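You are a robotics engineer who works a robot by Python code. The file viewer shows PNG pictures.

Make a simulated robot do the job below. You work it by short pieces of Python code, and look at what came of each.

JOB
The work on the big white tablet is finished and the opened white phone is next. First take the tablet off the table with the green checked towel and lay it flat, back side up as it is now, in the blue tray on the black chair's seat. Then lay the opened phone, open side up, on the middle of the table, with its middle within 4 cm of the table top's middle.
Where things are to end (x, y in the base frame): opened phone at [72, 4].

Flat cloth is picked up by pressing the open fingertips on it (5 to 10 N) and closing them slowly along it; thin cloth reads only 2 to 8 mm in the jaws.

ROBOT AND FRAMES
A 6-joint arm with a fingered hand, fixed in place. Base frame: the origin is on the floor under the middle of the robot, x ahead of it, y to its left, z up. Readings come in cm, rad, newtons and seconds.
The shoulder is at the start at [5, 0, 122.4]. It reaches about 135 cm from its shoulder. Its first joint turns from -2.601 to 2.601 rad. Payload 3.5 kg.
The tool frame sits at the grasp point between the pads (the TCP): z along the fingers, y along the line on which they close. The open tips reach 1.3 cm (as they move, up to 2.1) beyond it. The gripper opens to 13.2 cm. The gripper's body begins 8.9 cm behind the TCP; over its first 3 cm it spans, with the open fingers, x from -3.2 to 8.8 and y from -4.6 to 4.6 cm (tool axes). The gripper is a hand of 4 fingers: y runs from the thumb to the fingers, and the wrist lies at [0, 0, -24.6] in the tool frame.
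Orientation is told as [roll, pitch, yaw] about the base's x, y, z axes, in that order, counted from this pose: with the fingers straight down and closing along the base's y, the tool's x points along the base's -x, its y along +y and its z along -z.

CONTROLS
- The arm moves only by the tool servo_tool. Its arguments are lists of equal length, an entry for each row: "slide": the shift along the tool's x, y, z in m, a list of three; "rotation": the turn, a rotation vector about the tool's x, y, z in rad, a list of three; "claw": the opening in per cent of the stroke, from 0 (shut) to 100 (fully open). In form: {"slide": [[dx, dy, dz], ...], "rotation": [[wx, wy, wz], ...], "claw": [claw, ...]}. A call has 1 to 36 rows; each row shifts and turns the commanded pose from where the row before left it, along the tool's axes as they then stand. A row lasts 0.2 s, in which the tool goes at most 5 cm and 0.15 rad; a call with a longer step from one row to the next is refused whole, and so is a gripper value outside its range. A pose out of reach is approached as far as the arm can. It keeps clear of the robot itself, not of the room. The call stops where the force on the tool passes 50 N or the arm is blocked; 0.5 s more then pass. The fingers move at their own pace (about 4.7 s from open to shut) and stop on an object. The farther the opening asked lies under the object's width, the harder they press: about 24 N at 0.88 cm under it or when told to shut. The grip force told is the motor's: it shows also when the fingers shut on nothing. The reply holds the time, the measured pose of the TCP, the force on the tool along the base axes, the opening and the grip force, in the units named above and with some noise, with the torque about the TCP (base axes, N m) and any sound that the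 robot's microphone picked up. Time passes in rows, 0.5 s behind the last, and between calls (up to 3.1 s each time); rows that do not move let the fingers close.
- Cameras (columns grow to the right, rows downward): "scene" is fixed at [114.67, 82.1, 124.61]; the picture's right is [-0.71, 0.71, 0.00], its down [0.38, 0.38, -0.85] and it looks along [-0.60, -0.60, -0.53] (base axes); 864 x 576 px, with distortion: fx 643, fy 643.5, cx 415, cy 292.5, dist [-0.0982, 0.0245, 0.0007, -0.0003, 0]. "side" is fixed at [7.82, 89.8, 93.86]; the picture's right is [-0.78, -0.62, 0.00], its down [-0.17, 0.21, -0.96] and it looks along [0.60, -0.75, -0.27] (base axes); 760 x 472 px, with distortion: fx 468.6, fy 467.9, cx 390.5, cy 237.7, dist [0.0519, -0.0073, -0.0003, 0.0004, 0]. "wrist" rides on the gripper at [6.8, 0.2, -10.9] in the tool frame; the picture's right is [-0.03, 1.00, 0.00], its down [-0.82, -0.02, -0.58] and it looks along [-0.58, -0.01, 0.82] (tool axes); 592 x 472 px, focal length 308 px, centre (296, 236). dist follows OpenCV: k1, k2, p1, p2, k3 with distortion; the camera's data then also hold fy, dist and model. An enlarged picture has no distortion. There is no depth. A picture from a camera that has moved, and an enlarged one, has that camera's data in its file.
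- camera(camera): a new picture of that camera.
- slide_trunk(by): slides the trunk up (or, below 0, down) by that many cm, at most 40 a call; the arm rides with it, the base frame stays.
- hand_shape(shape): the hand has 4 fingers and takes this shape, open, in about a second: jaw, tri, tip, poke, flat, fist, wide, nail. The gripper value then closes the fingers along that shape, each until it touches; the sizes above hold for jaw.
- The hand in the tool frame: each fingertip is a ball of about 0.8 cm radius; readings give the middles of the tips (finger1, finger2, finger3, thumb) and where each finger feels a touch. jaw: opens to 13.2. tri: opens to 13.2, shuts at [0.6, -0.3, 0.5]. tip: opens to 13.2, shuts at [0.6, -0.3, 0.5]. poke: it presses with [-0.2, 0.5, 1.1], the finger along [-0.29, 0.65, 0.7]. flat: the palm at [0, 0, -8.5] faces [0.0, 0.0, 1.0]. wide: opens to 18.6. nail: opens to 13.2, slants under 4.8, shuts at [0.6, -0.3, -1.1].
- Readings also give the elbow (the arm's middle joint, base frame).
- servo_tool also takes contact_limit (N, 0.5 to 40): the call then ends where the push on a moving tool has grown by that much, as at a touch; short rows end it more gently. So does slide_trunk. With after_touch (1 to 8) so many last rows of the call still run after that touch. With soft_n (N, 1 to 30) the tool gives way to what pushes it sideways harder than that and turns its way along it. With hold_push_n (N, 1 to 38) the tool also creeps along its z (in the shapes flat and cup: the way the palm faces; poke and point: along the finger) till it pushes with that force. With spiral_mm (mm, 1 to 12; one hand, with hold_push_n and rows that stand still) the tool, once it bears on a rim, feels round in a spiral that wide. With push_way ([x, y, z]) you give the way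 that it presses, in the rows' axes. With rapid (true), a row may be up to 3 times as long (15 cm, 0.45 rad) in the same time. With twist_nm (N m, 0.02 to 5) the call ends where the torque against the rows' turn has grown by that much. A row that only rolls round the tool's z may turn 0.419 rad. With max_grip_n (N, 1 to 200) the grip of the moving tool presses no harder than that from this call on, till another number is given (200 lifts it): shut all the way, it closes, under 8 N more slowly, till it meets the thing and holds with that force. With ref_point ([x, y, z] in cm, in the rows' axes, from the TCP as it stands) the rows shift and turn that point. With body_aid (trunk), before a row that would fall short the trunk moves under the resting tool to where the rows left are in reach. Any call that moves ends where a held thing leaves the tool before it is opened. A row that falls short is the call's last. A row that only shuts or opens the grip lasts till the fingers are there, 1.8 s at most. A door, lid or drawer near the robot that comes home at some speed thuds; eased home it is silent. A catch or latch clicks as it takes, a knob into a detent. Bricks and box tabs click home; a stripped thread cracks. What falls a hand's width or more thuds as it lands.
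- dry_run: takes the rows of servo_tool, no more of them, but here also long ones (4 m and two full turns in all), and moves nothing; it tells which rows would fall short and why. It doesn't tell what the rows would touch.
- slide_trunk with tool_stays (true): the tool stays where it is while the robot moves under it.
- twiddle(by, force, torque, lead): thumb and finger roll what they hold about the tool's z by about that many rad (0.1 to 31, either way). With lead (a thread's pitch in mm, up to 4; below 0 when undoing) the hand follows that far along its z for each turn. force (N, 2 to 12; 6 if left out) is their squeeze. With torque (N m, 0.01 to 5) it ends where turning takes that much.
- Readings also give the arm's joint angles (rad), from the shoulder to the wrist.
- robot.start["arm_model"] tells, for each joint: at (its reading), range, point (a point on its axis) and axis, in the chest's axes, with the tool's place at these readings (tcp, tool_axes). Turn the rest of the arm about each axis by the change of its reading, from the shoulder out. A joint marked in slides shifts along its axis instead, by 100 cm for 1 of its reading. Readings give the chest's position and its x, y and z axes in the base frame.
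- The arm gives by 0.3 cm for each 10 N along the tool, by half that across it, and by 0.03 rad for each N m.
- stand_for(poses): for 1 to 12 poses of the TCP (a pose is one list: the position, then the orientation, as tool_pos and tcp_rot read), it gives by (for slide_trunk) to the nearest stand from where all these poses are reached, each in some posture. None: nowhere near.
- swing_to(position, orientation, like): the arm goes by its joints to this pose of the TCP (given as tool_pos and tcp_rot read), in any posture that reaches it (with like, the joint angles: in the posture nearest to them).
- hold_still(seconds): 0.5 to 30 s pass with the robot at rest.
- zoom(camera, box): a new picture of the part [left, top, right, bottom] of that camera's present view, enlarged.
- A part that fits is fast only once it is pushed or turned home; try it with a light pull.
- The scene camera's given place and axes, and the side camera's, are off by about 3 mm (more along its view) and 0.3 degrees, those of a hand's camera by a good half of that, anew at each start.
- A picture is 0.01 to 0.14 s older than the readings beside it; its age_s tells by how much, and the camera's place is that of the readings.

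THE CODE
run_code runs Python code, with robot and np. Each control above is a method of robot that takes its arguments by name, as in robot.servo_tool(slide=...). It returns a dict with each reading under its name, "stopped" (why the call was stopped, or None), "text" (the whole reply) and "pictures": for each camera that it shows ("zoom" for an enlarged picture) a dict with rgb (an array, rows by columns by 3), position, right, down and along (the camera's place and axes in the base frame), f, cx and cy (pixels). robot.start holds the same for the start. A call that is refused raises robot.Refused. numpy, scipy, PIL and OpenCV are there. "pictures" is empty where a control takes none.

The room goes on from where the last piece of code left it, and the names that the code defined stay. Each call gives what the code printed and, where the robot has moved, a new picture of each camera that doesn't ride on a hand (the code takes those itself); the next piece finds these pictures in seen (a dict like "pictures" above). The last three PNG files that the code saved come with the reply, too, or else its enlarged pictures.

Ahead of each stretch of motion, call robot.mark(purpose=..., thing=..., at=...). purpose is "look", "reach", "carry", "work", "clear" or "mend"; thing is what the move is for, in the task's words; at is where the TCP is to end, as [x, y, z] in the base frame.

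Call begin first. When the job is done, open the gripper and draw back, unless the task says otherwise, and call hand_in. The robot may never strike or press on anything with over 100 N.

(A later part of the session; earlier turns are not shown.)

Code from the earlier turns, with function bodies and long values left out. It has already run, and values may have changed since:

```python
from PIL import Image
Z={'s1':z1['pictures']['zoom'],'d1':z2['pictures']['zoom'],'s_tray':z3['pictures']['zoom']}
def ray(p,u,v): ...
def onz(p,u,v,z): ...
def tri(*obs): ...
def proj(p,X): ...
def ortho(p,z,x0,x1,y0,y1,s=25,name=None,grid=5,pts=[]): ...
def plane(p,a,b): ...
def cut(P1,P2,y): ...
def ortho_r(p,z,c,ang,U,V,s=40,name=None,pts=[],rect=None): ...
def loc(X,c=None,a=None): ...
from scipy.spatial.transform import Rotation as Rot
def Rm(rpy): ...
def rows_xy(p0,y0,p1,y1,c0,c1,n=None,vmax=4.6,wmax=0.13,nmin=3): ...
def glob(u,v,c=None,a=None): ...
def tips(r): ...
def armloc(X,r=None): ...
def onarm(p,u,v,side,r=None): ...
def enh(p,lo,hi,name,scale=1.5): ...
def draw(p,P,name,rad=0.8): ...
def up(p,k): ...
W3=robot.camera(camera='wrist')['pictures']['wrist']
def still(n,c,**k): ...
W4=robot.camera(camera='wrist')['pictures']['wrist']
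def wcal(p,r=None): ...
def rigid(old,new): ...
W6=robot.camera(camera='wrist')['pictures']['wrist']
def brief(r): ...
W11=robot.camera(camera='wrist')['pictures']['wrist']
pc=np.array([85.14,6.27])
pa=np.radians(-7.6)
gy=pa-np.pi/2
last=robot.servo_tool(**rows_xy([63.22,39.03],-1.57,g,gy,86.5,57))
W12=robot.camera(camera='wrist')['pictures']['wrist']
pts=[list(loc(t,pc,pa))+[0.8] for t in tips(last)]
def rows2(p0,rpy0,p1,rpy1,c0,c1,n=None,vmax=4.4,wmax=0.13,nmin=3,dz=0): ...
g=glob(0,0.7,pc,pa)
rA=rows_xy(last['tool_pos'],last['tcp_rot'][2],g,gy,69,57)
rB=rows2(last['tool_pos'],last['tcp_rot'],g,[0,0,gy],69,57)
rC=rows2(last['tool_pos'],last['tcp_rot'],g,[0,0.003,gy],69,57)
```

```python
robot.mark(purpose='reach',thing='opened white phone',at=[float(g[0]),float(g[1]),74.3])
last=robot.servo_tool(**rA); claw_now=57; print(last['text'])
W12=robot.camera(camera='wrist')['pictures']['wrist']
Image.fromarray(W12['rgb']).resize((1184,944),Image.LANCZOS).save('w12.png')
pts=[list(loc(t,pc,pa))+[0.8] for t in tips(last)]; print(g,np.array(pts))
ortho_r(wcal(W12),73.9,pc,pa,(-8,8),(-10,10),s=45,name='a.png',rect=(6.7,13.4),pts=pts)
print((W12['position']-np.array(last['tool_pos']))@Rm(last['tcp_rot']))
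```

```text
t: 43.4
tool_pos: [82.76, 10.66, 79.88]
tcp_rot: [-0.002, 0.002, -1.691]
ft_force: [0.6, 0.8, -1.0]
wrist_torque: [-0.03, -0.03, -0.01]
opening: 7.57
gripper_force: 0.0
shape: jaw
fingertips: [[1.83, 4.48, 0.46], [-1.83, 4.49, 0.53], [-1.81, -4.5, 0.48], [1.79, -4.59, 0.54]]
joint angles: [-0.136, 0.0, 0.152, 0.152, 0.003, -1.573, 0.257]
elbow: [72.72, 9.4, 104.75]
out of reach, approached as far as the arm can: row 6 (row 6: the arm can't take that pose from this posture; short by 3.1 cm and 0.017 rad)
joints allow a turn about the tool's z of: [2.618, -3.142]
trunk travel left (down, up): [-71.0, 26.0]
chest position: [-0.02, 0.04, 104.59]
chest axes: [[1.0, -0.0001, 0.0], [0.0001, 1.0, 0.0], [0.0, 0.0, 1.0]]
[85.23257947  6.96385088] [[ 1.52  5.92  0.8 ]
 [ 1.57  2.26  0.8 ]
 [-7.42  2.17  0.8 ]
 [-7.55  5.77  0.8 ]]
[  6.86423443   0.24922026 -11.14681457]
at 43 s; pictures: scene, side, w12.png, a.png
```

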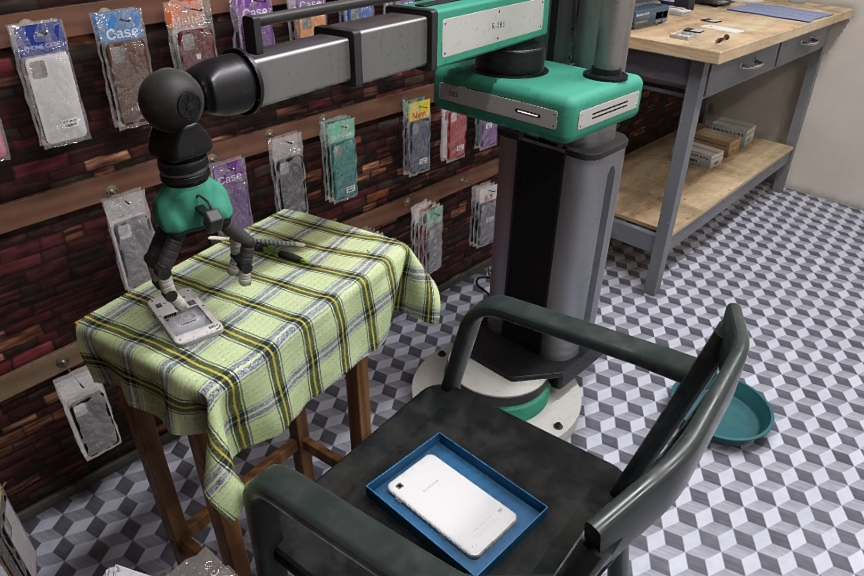

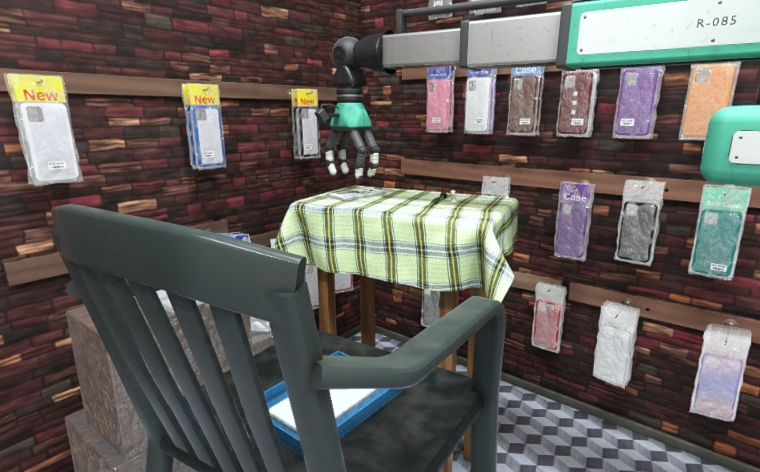

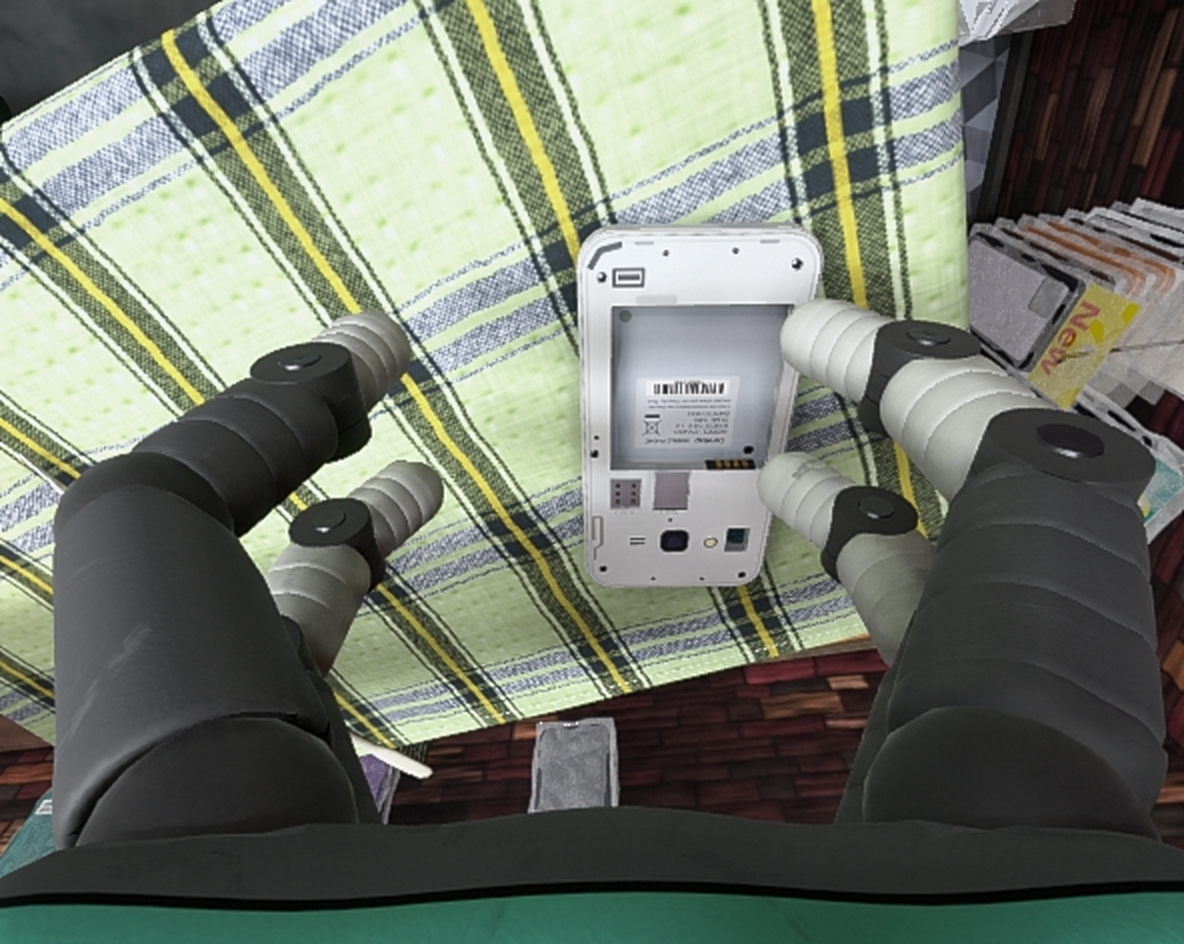

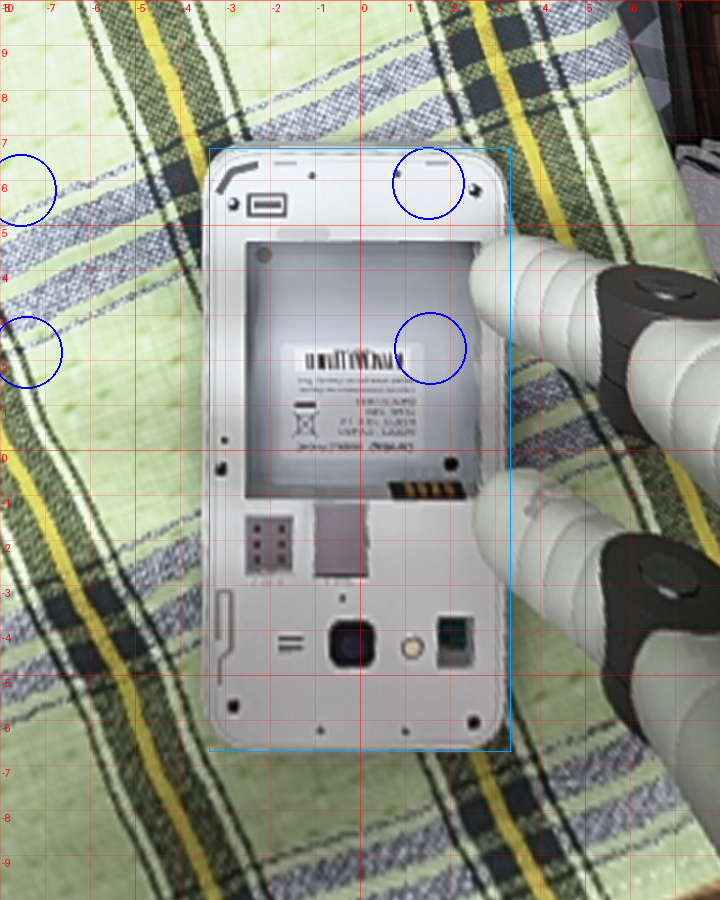

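```python
g=glob(-0.06,0.65,pc,pa)
def scan(p0,y0,p1,y1,c0,c1,n=None,dzs=np.arange(-0.3,0.31,0.05)):
    ok=[]
    for dz in dzs:
        r=rows2(p0,[0,0,y0],p1,[0,0,y1],c0,c1,n=n,dz=float(dz))
        if robot.dry_run(**r)['text'].startswith('every row'): ok.append(round(float(dz),3))
    return ok
print(scan(last['tool_pos'],last['tcp_rot'][2],g,gy,57,57,n=4))
```

```text
[-0.0, 0.05, 0.1, 0.15, 0.2, 0.25, 0.3]
at 43 s; pictures: scene, side
```

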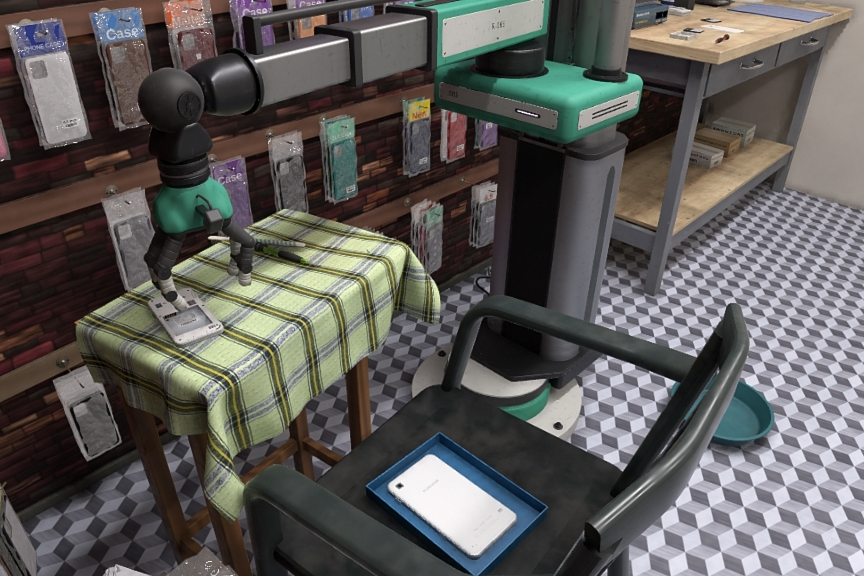

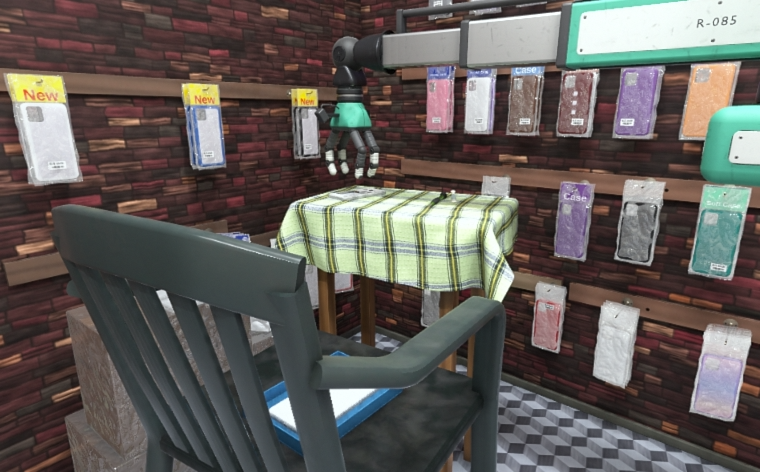

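```python
robot.mark(purpose='reach',thing='opened white phone',at=[float(g[0]),float(g[1]),74.3])
last=robot.servo_tool(**rows2(last['tool_pos'],[0,0,last['tcp_rot'][2]],g,[0,0,gy],57,57,n=4,dz=0.15)); brief(last)
e=loc(last['tool_pos'],pc,pa); print(e,'out of reach' in last['text'])
if abs(e[0]+0.06)<0.25 and abs(e[1]-0.65)<0.4:
    last=robot.slide_trunk(by=-5.9,contact_limit=4); print(last['text'])
    if last['tool_pos'][2]<74.55:
        last=still(4,[50,42,42,42],max_grip_n=8); claw_now=42; print(last['text'])
W13=robot.camera(camera='wrist')['pictures']['wrist']
Image.fromarray(W13['rgb']).resize((1184,944),Image.LANCZOS).save('w13.png')
Image.fromarray(robot.zoom(camera='scene',box=[115,262,259,358])['pictures']['zoom']['rgb']).save('c.png')
```

```text
{'t': 44.5, 'tool_pos': [85.03, 6.89, 79.91], 'tcp_rot': [-0.001, 0.003, -1.708], 'ft_force': [-0.6, -0.2, -0.1], 'opening': 7.56, 'gripper_force': 0.1, 'stopped': None}
[-0.19  0.6 ] False
t: 48.5
tool_pos: [85.21, 6.95, 74.35]
tcp_rot: [0.001, 0.002, -1.708]
ft_force: [0.4, 0.3, 2.2]
wrist_torque: [-0.02, -0.01, 0.04]
opening: 7.57
gripper_force: 0.1
shape: jaw
fingertips: [[1.81, 4.65, 0.53], [-1.83, 4.67, 0.48], [-1.77, -4.61, 0.51], [1.79, -4.59, 0.54]]
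joint angles: [-0.086, 0.0, 0.162, 0.162, 0.002, -1.571, 0.222]
elbow: [75.24, 5.8, 98.96]
trunk travel left (down, up): [-65.6, 31.4]
chest position: [0.04, -0.05, 99.19]
chest axes: [[1.0, 0.0, 0.0001], [0.0, 1.0, 0.0], [-0.0001, 0.0, 1.0]]
stopped: the force on the tool changed by as much as was asked; the commanded pose is now the measured one
t: 49.7
tool_pos: [85.2, 6.94, 74.37]
tcp_rot: [-0.001, 0.002, -1.708]
ft_force: [0.2, 0.2, 3.6]
mean force: [-0.06, -0.11, 1.94]
wrist_torque: [0.03, 0.01, 0.0]
opening: 6.34
gripper_force: 8.2
shape: jaw
fingertips: [[1.73, 4.02, 0.52], [-1.87, 4.0, 0.52], [-1.76, -4.0, 0.53], [1.82, -4.02, 0.53]]
touch: [[1.74, 3.52, 0.66], [-1.78, 3.49, 0.62], [-1.76, -3.39, 0.55], [1.77, -3.35, 0.62]]
joint angles: [-0.084, 0.0, 0.162, 0.162, 0.002, -1.573, 0.222]
elbow: [75.24, 5.8, 98.96]
joints allow a turn about the tool's z of: [2.793, -3.142]
trunk travel left (down, up): [-65.6, 31.4]
chest position: [0.03, -0.05, 99.2]
chest axes: [[1.0, 0.0, 0.0002], [0.0, 1.0, 0.0], [-0.0002, 0.0, 1.0]]
at 50 s; pictures: scene, side, w13.png, c.png
```

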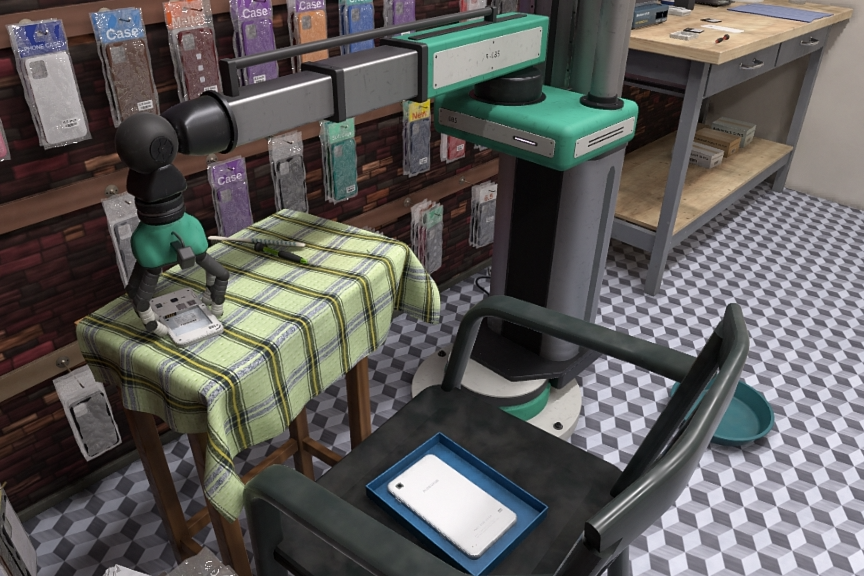

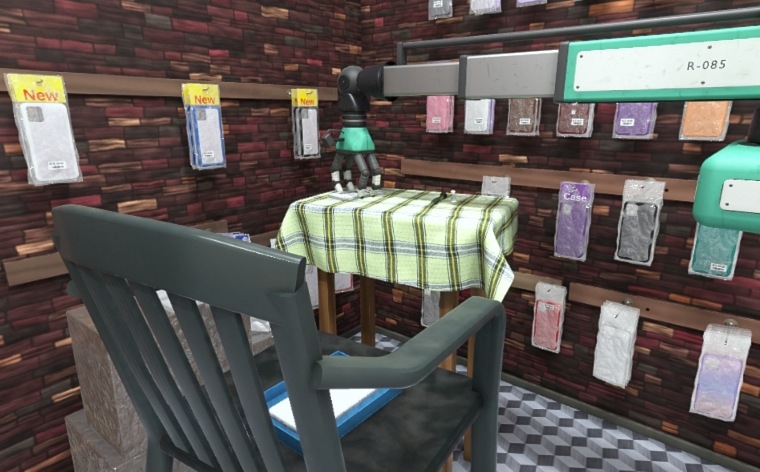

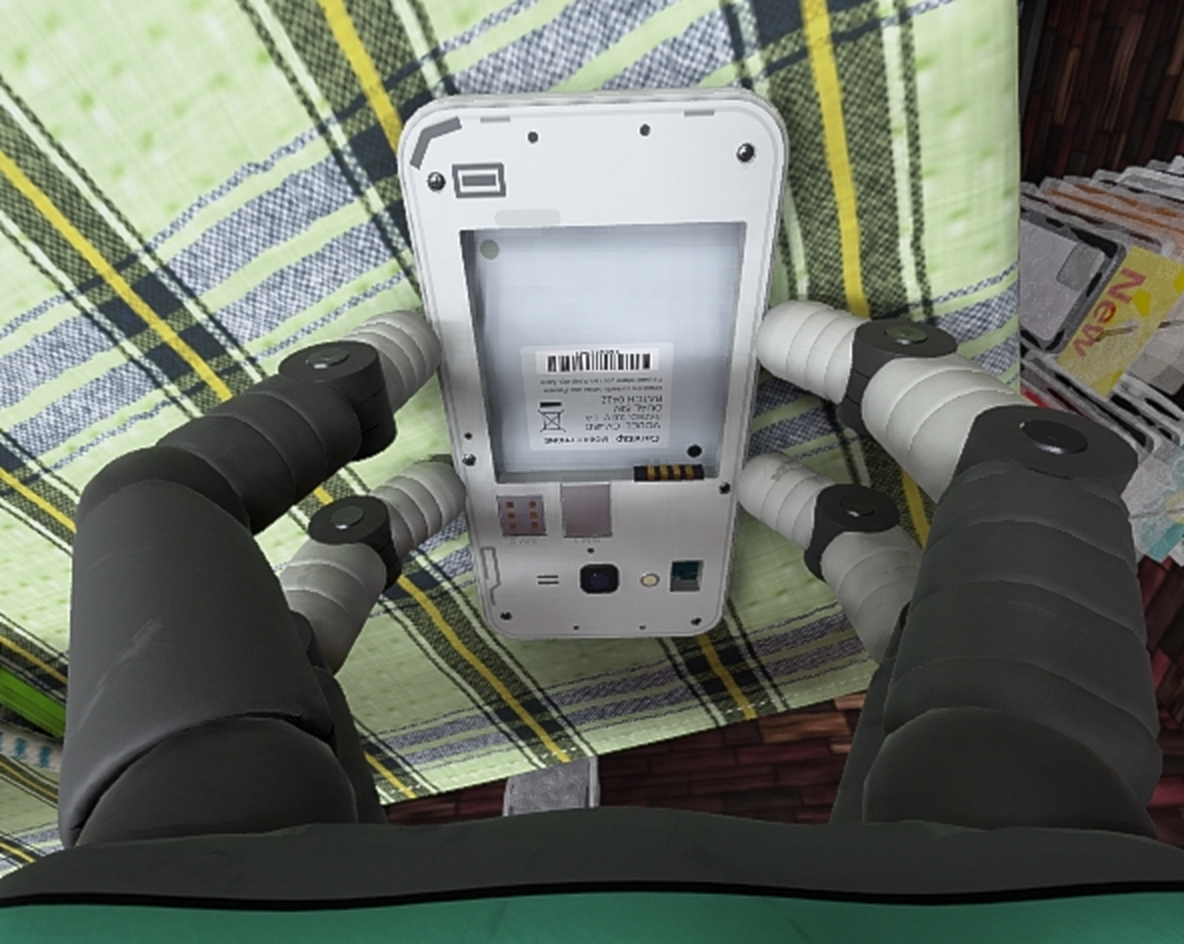

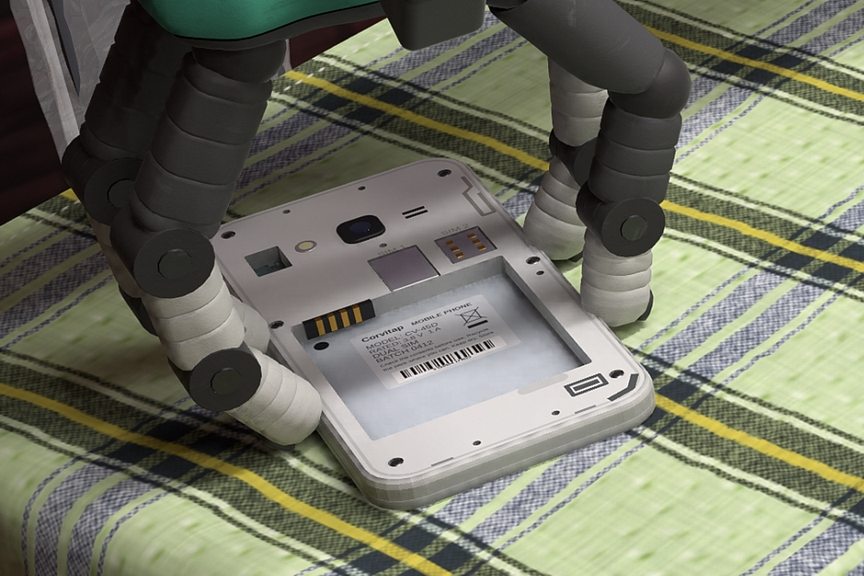

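```python
fa=np.radians(12.7); gf=glob(0,0.68,np.array([72.,4.]),fa); fy=fa-np.pi/2
robot.mark(purpose='carry',thing='opened white phone',at=[float(gf[0]),float(gf[1]),74.35])
last=robot.slide_trunk(by=2,contact_limit=30); print(last['text'])
W14=robot.camera(camera='wrist')['pictures']['wrist']
Image.fromarray(W14['rgb']).resize((1184,944),Image.LANCZOS).save('w14.png')
Image.fromarray(robot.zoom(camera='side',box=[305,150,465,250])['pictures']['zoom']['rgb']).save('b.png')
ok=scan([85.2,6.94],-1.708,gf,fy,42,42,n=8,dzs=np.arange(-0.4,0.51,0.05)); print(gf,ok)
```

```text
t: 51.9
tool_pos: [85.16, 6.95, 76.46]
tcp_rot: [-0.001, 0.002, -1.708]
ft_force: [0.3, 0.1, -0.6]
wrist_torque: [0.01, 0.02, -0.01]
opening: 5.6
gripper_force: 0.1
shape: jaw
fingertips: [[1.78, 3.57, 0.45], [-1.78, 3.57, 0.49], [-1.76, -3.53, 0.57], [1.74, -3.62, 0.47]]
joint angles: [-0.086, 0.0, 0.162, 0.162, 0.003, -1.573, 0.222]
elbow: [74.92, 5.88, 100.73]
trunk travel left (down, up): [-67.5, 29.5]
chest position: [0.02, 0.02, 101.08]
chest axes: [[1.0, 0.0, 0.0], [0.0, 1.0, 0.0], [0.0, 0.0, 1.0]]
stopped: the held thing left the tool; the commanded pose is now the measured one
[71.85050458  4.66336349] [-0.2, -0.15, -0.1, -0.05, -0.0, 0.05, 0.1, 0.15, 0.2, 0.25]
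at 52 s; pictures: scene, side, w14.png, b.png
```

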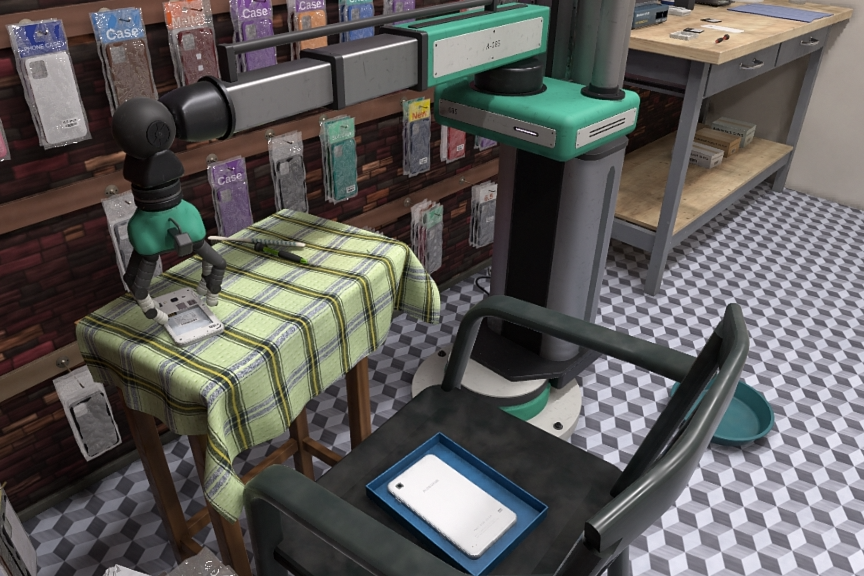

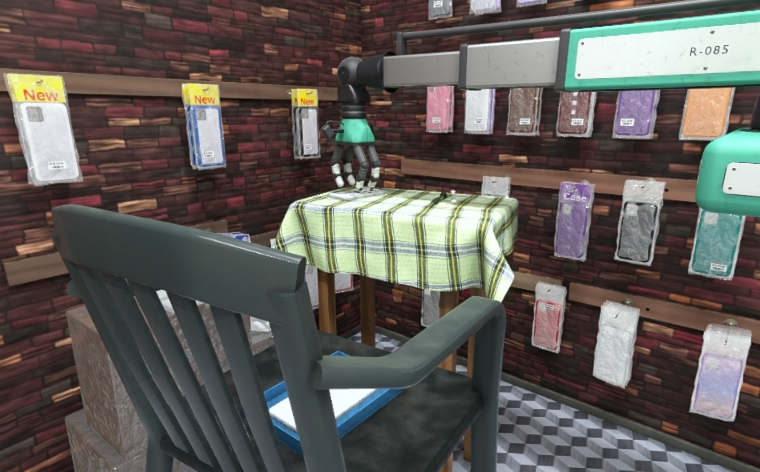

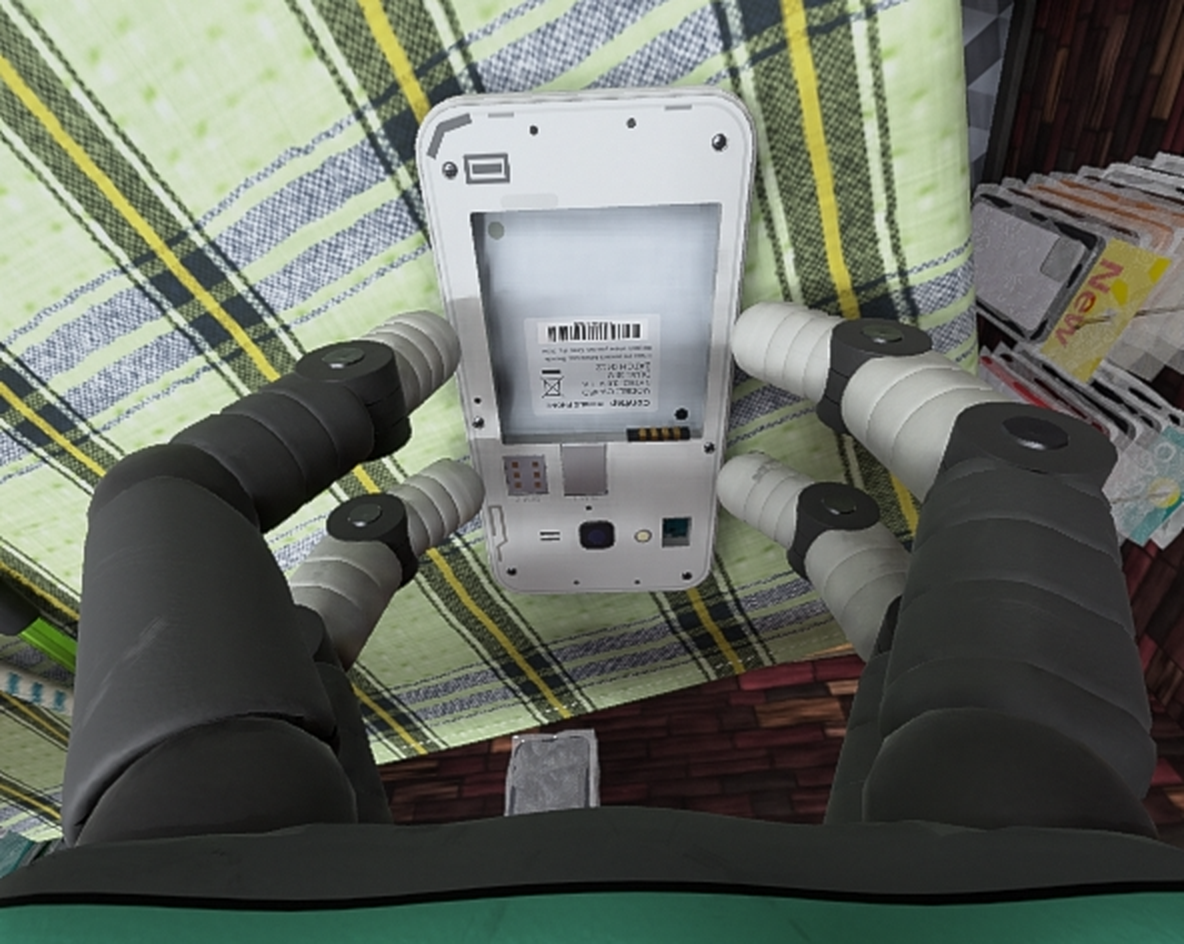

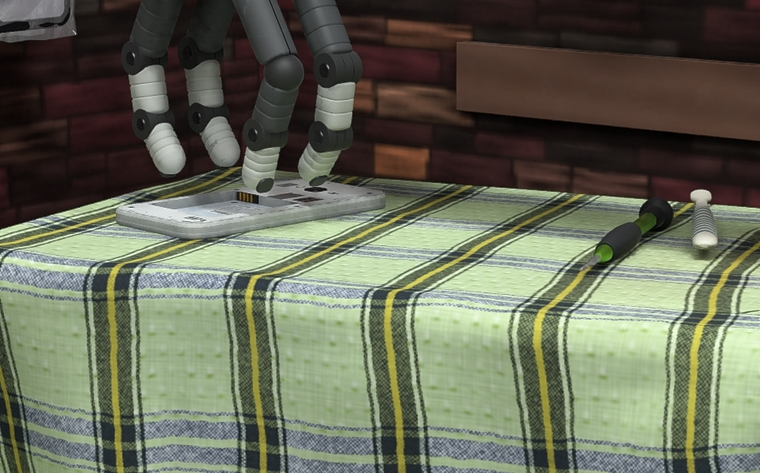

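```python
pts=[list(loc(t,pc,pa))+[0.8] for t in tips(last)]; print(np.array(pts))
ortho_r(wcal(W14),73.9,pc,pa,(-8,8),(-10,10),s=45,name='a.png',rect=(6.7,13.4),pts=pts)
Z['e2']=robot.zoom(camera='scene',box=[155,305,227,353])['pictures']['zoom']; Image.fromarray(Z['e2']['rgb']).save('b.png')
Z['e3']=robot.zoom(camera='side',box=[322,165,394,210])['pictures']['zoom']; Image.fromarray(Z['e3']['rgb']).save('c.png')
print(tri((W12,601/2,277/2),(W13,436/2,181/2),(W14,450/2,170/2)),tri((W12,797/2,264/2),(W13,745/2,152/2),(W14,719/2,142/2)))
print(W13['position'],W14['position'],W6['position'],W4['position'],W3['position'])
```

```text
[[ 3.51  2.44  0.8 ]
 [ 3.49 -1.12  0.8 ]
 [-3.61 -1.07  0.8 ]
 [-3.68  2.43  0.8 ]]
(array([83.17, 11.8 , 73.29]), [0.05, 0.1, 0.15]) (array([88.7 , 11.43, 73.51]), [0.05, 0.11, 0.14])
[86.45 13.44 85.52] [86.33 13.46 87.42] [71.05 14.67 85.51] [66.7  17.56 85.45] [66.74 17.53 85.35]
at 52 s; pictures: a.png, b.png, c.png
```

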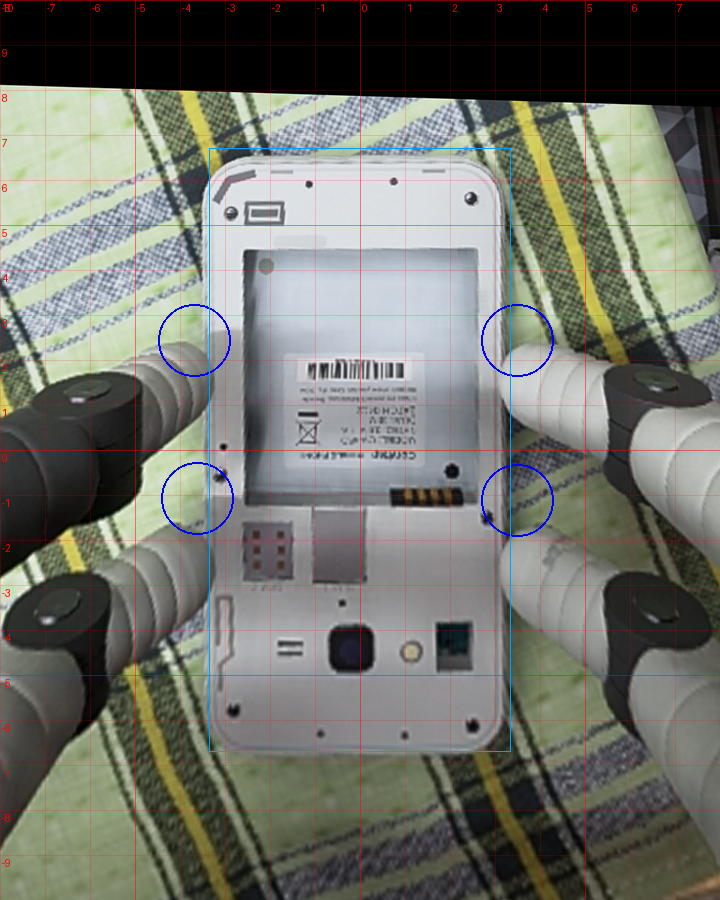

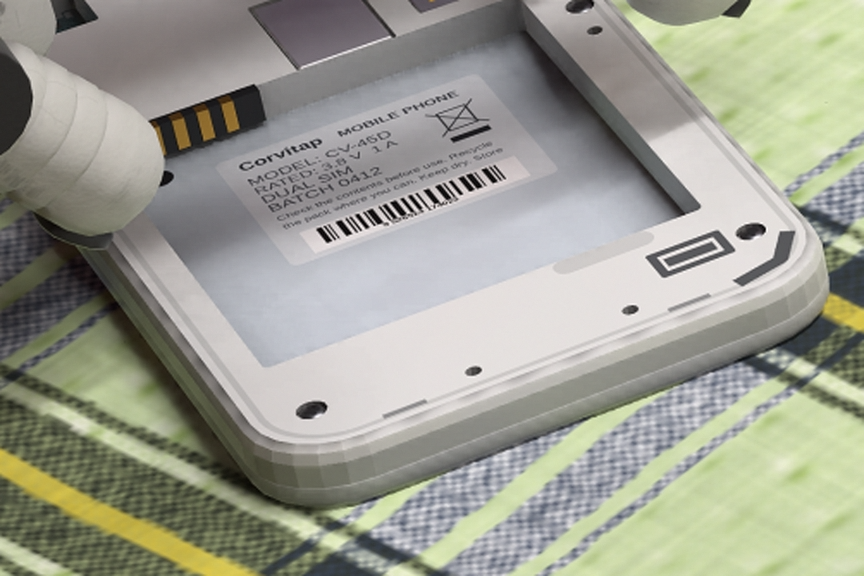

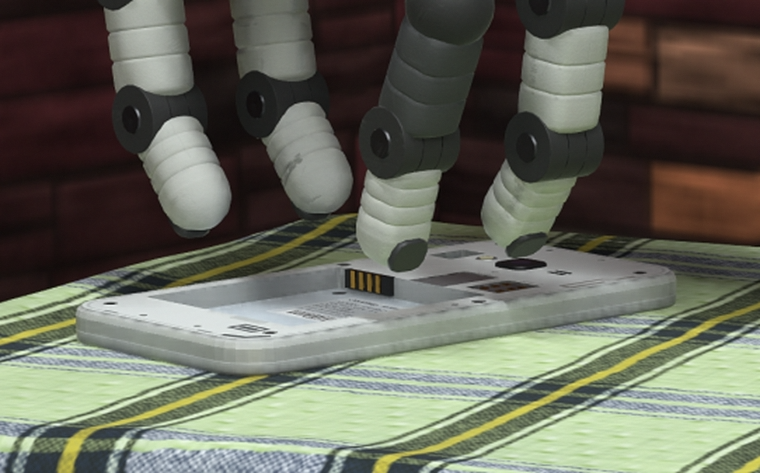

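```python
robot.mark(purpose='mend',thing='opened white phone',at=[85.15,6.8,74.25])
last=robot.servo_tool(slide=[[-0.0005,-0.0001,0]]*3,rotation=[[0,0,0]]*3,claw=[47,52,55.5]); claw_now=55.5; brief(last)
if last['opening']>7.05:
    last=robot.slide_trunk(by=-3.0,contact_limit=16); print(last['text'])
    W15=robot.camera(camera='wrist')['pictures']['wrist']
    if last['tool_pos'][2]<74.55:
        last=still(4,[49,42,42,42],max_grip_n=11); claw_now=42; print(last['text'])
W16=robot.camera(camera='wrist')['pictures']['wrist']
Image.fromarray(W16['rgb']).resize((1184,944),Image.LANCZOS).save('w16.png')
Image.fromarray(robot.zoom(camera='side',box=[322,165,394,210])['pictures']['zoom']['rgb']).save('b.png')
Image.fromarray(robot.zoom(camera='scene',box=[115,262,259,358])['pictures']['zoom']['rgb']).save('c.png')
```

```text
{'t': 53.2, 'tool_pos': [85.02, 6.79, 76.38], 'tcp_rot': [-0.001, 0.002, -1.708], 'ft_force': [0.8, -0.3, 0.7], 'opening': 7.18, 'gripper_force': 0.0, 'stopped': None}
t: 55.2
tool_pos: [85.13, 6.82, 74.37]
tcp_rot: [0.001, 0.0, -1.709]
ft_force: [-0.7, 0.0, 6.1]
wrist_torque: [-0.07, -0.16, 0.01]
opening: 7.31
gripper_force: 0.0
shape: jaw
fingertips: [[1.78, 4.43, 0.49], [-1.78, 4.47, 0.61], [-1.8, -4.5, 0.49], [1.83, -4.47, 0.6]]
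joint angles: [-0.084, 0.0, 0.162, 0.162, 0.0, -1.571, 0.222]
elbow: [75.16, 5.69, 99.05]
trunk travel left (down, up): [-65.5, 31.5]
chest position: [0.02, -0.03, 99.11]
chest axes: [[1.0, 0.0, 0.0006], [0.0, 1.0, 0.0], [-0.0006, 0.0, 1.0]]
stopped: the force on the tool changed by as much as was asked; the commanded pose is now the measured one
t: 56.6
tool_pos: [85.12, 6.81, 74.39]
tcp_rot: [0.003, 0.0, -1.709]
ft_force: [1.6, 0.4, 8.5]
mean force: [0.24, 0.26, 9.36]
wrist_torque: [-0.07, -0.16, 0.04]
opening: 6.32
gripper_force: 10.8
shape: jaw
fingertips: [[1.8, 3.95, 0.53], [-1.83, 4.01, 0.5], [-1.81, -4.02, 0.48], [1.83, -3.85, 0.5]]
touch: [[1.78, 3.48, 0.65], [-1.81, 3.55, 0.59], [-1.95, -3.42, 0.49], [1.81, -3.41, 0.5]]
joint angles: [-0.084, 0.0, 0.161, 0.161, 0.0, -1.567, 0.223]
elbow: [75.27, 5.77, 99.17]
joints allow a turn about the tool's z of: [2.793, -3.142]
trunk travel left (down, up): [-65.5, 31.5]
chest position: [0.01, -0.03, 99.12]
chest axes: [[1.0, 0.0, 0.0007], [0.0, 1.0, 0.0], [-0.0007, 0.0, 1.0]]
at 57 s; pictures: scene, side, w16.png, b.png, c.png
```

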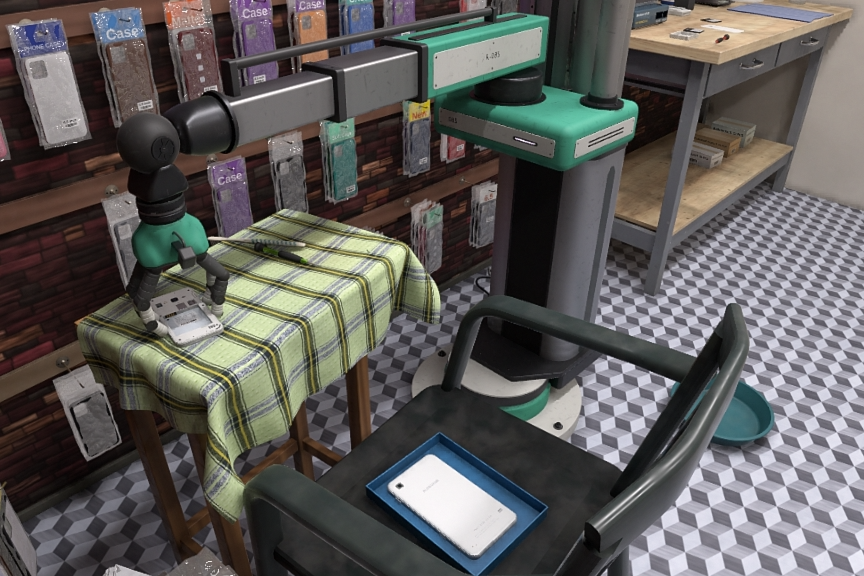

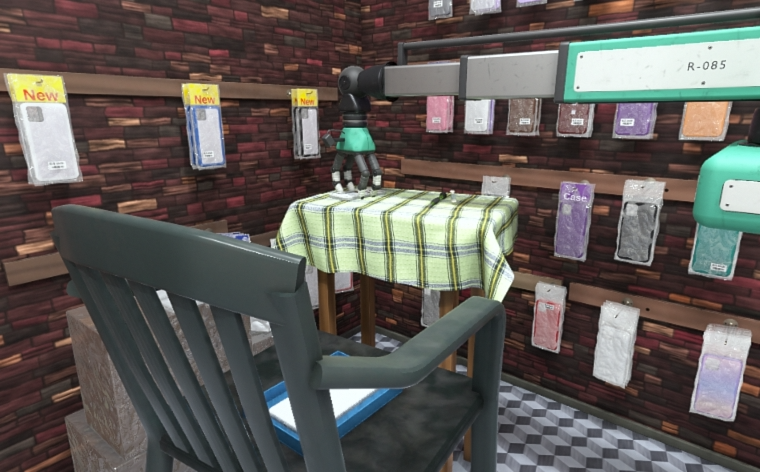

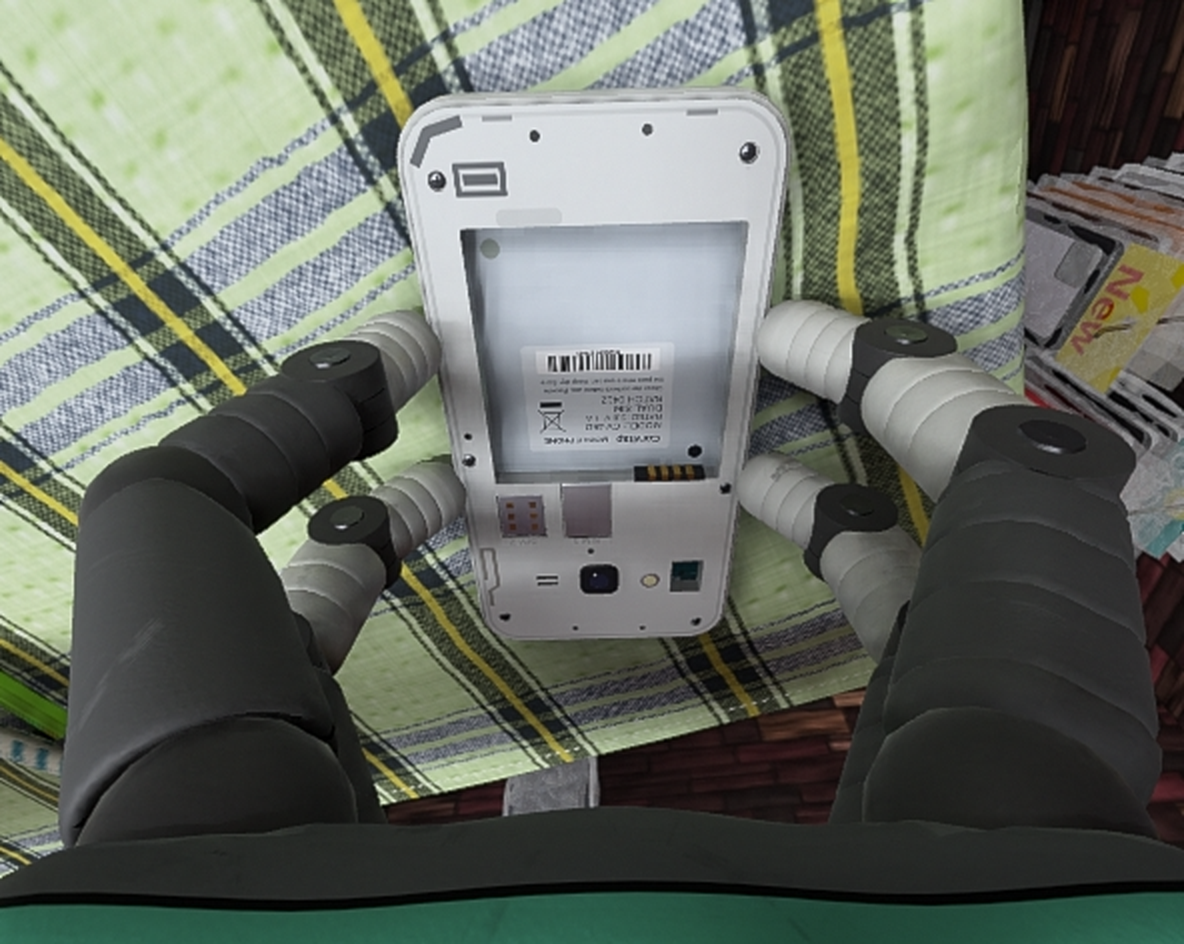

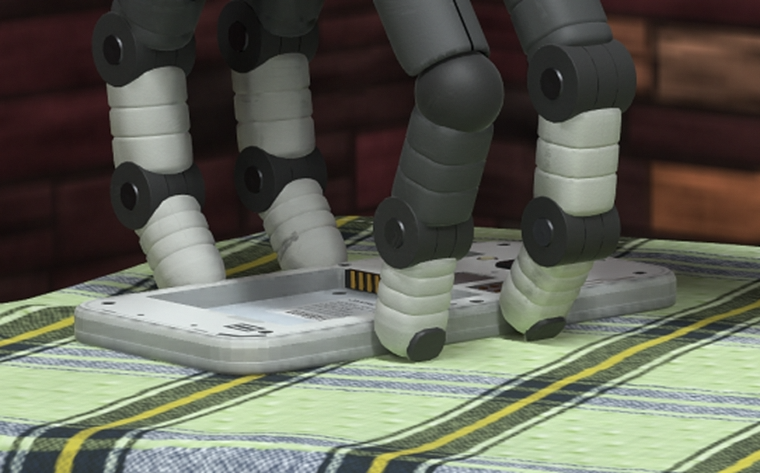

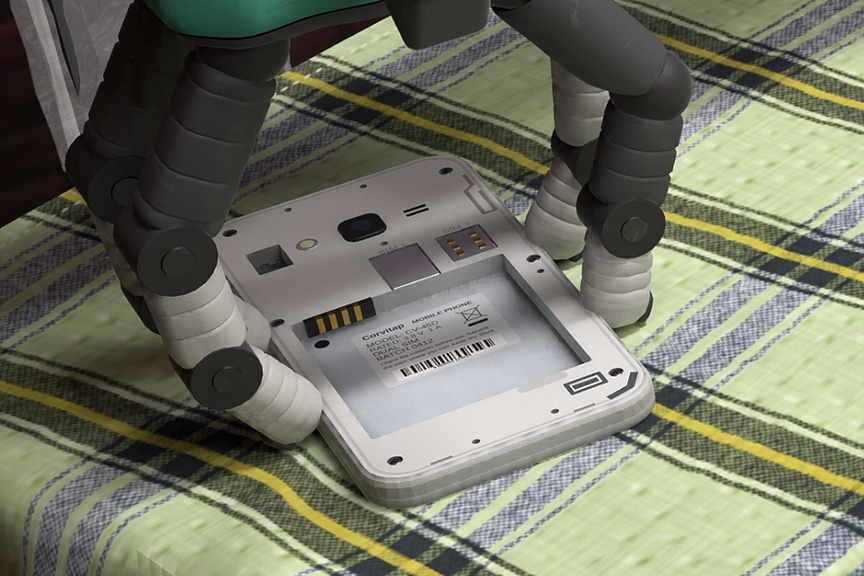

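```python
last=robot.slide_trunk(by=-0.45,contact_limit=25); print(last['text'])
W17=robot.camera(camera='wrist')['pictures']['wrist']
def crop(p,box,k=6): return np.array(Image.fromarray(p['rgb']).crop(box).resize(((box[2]-box[0])*k,(box[3]-box[1])*k),Image.LANCZOS))
Image.fromarray(np.vstack([np.hstack([crop(p,(180,140,250,270),4) for p in (W13,W16,W17)]),np.hstack([crop(p,(350,140,420,270),4) for p in (W13,W16,W17)])])).save('a.png')
Image.fromarray(robot.zoom(camera='side',box=[322,165,394,210])['pictures']['zoom']['rgb']).save('b.png')
Image.fromarray(robot.zoom(camera='scene',box=[115,262,259,358])['pictures']['zoom']['rgb']).save('c.png')
```

```text
t: 57.6
tool_pos: [84.87, 6.79, 74.4]
tcp_rot: [0.007, 0.001, -1.708]
ft_force: [0.5, 0.8, 30.1]
wrist_torque: [0.0, 0.05, 0.0]
opening: 6.28
gripper_force: 10.6
shape: jaw
fingertips: [[1.78, 4.08, 0.51], [-1.82, 4.1, 0.5], [-1.86, -3.92, 0.37], [1.82, -3.88, 0.53]]
touch: [[1.85, 3.5, 0.65], [-1.83, 3.44, 0.61], [-1.78, -3.34, 0.52], [1.84, -3.31, 0.46]]
joint angles: [-0.086, 0.0, 0.161, 0.161, -0.002, -1.564, 0.223]
elbow: [75.02, 6.0, 99.17]
trunk travel left (down, up): [-65.4, 31.6]
chest position: [-0.19, -0.1, 98.87]
chest axes: [[1.0, 0.0, 0.0024], [0.0, 1.0, 0.0002], [-0.0024, -0.0002, 1.0]]
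stopped: the force on the tool changed by as much as was asked; the commanded pose is now the measured one
at 58 s; pictures: scene, side, a.png, b.png, c.png
```

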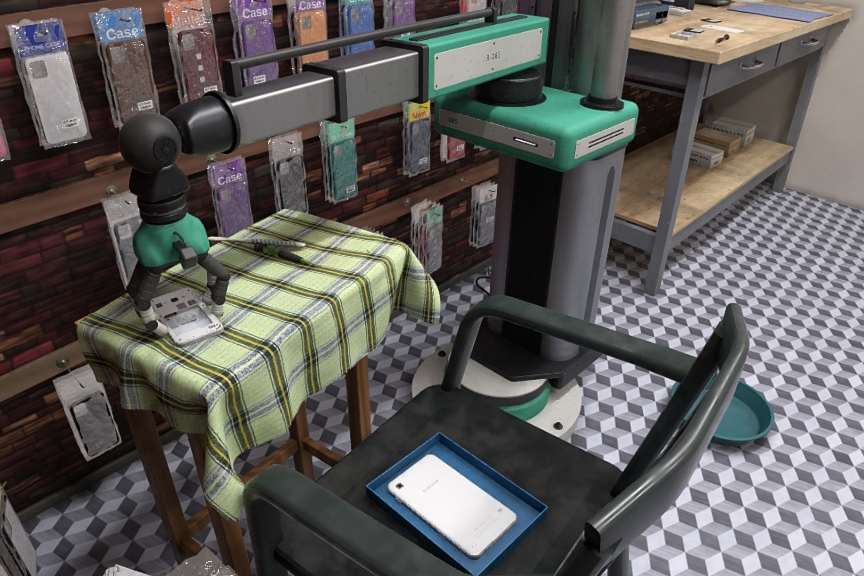

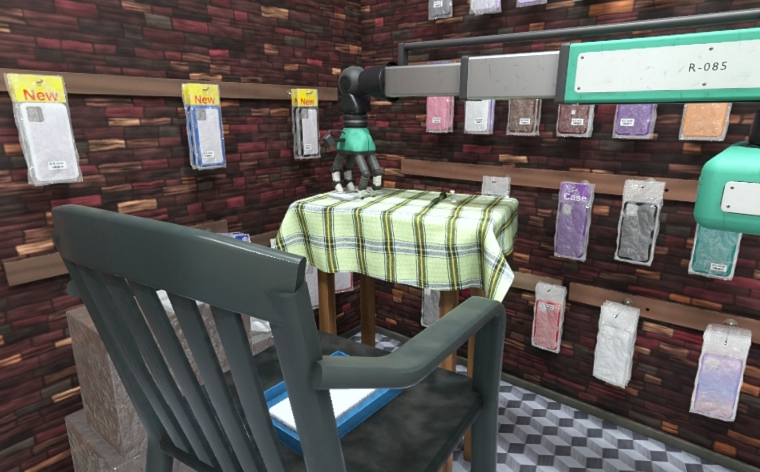

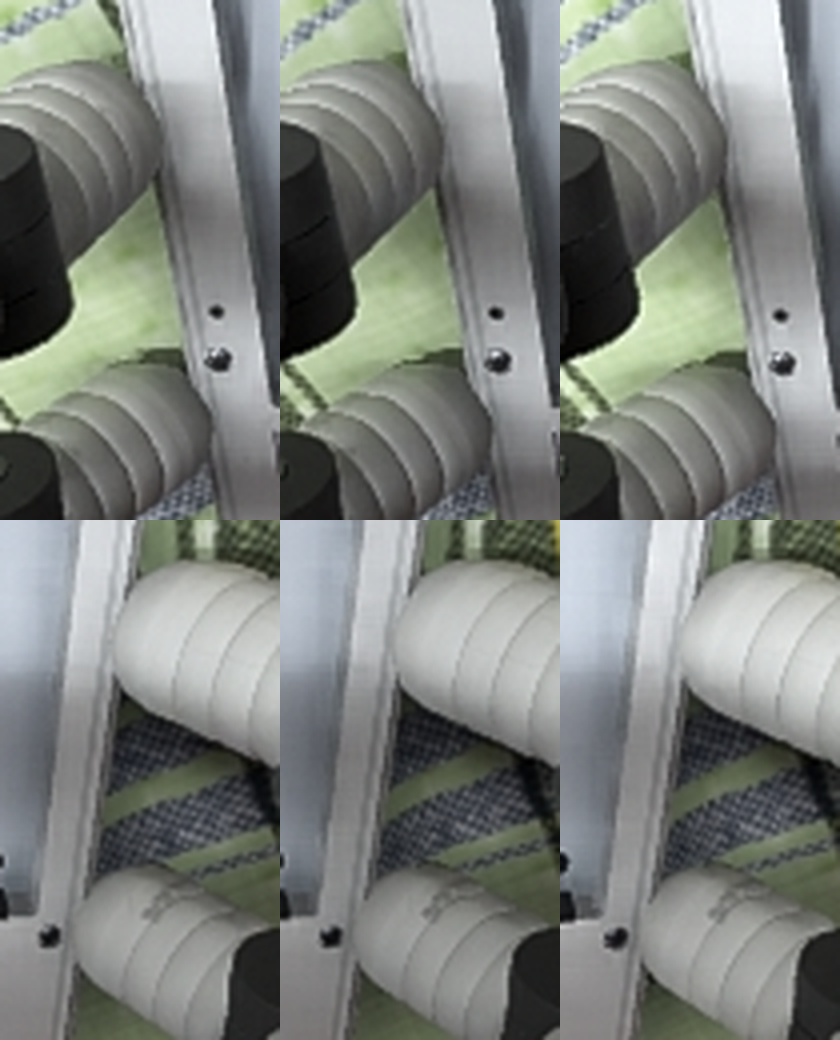

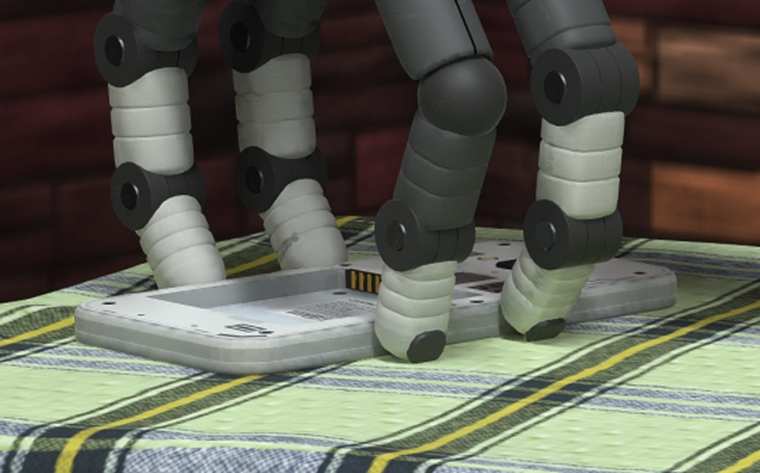

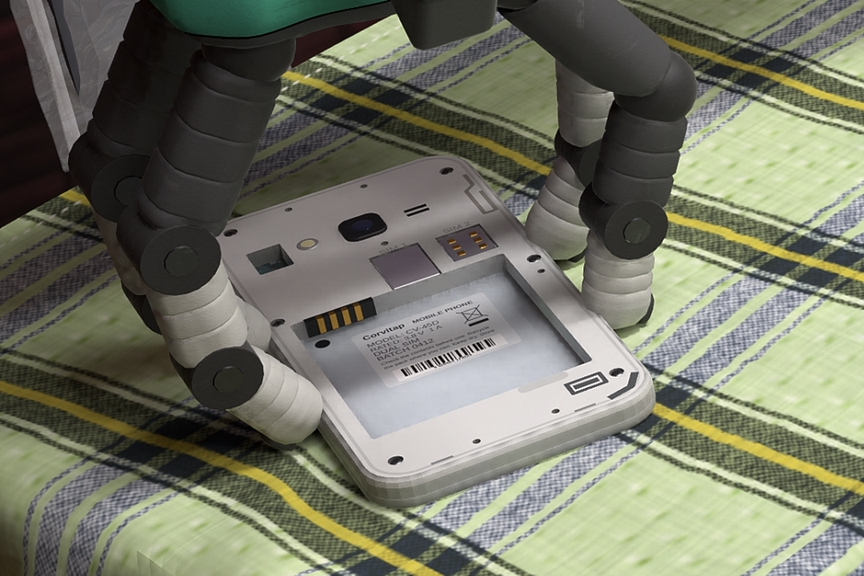

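```python
robot.mark(purpose='carry',thing='opened white phone',at=[float(gf[0]),float(gf[1]),74.35])
last=robot.slide_trunk(by=1.1,contact_limit=40); print(last['text'])
W18=robot.camera(camera='wrist')['pictures']['wrist']
Image.fromarray(W18['rgb']).resize((1184,944),Image.LANCZOS).save('w18.png')
Image.fromarray(robot.zoom(camera='side',box=[322,165,394,210])['pictures']['zoom']['rgb']).save('b.png')
Image.fromarray(robot.zoom(camera='scene',box=[115,262,259,358])['pictures']['zoom']['rgb']).save('c.png')
```

```text
t: 59.1
tool_pos: [85.21, 6.81, 75.28]
tcp_rot: [0.006, 0.001, -1.708]
ft_force: [0.9, 0.2, -0.8]
wrist_torque: [-0.01, 0.0, 0.0]
opening: 5.78
gripper_force: 6.3
shape: jaw
fingertips: [[1.76, 3.69, 0.51], [-1.79, 3.72, 0.5], [-1.72, -3.7, 0.61], [1.88, -3.71, 0.57]]
touch: [[1.86, 3.78, 1.46], [-1.94, 3.67, 1.35], [-1.86, -3.07, 0.58], [1.85, -3.17, 0.61]]
joint angles: [-0.086, 0.0, 0.161, 0.161, -0.002, -1.564, 0.223]
elbow: [75.05, 5.74, 100.09]
trunk travel left (down, up): [-66.5, 30.5]
chest position: [0.03, -0.07, 99.93]
chest axes: [[1.0, 0.0, -0.0001], [0.0, 1.0, 0.0], [0.0001, 0.0, 1.0]]
at 59 s; pictures: scene, side, w18.png, b.png, c.png
```

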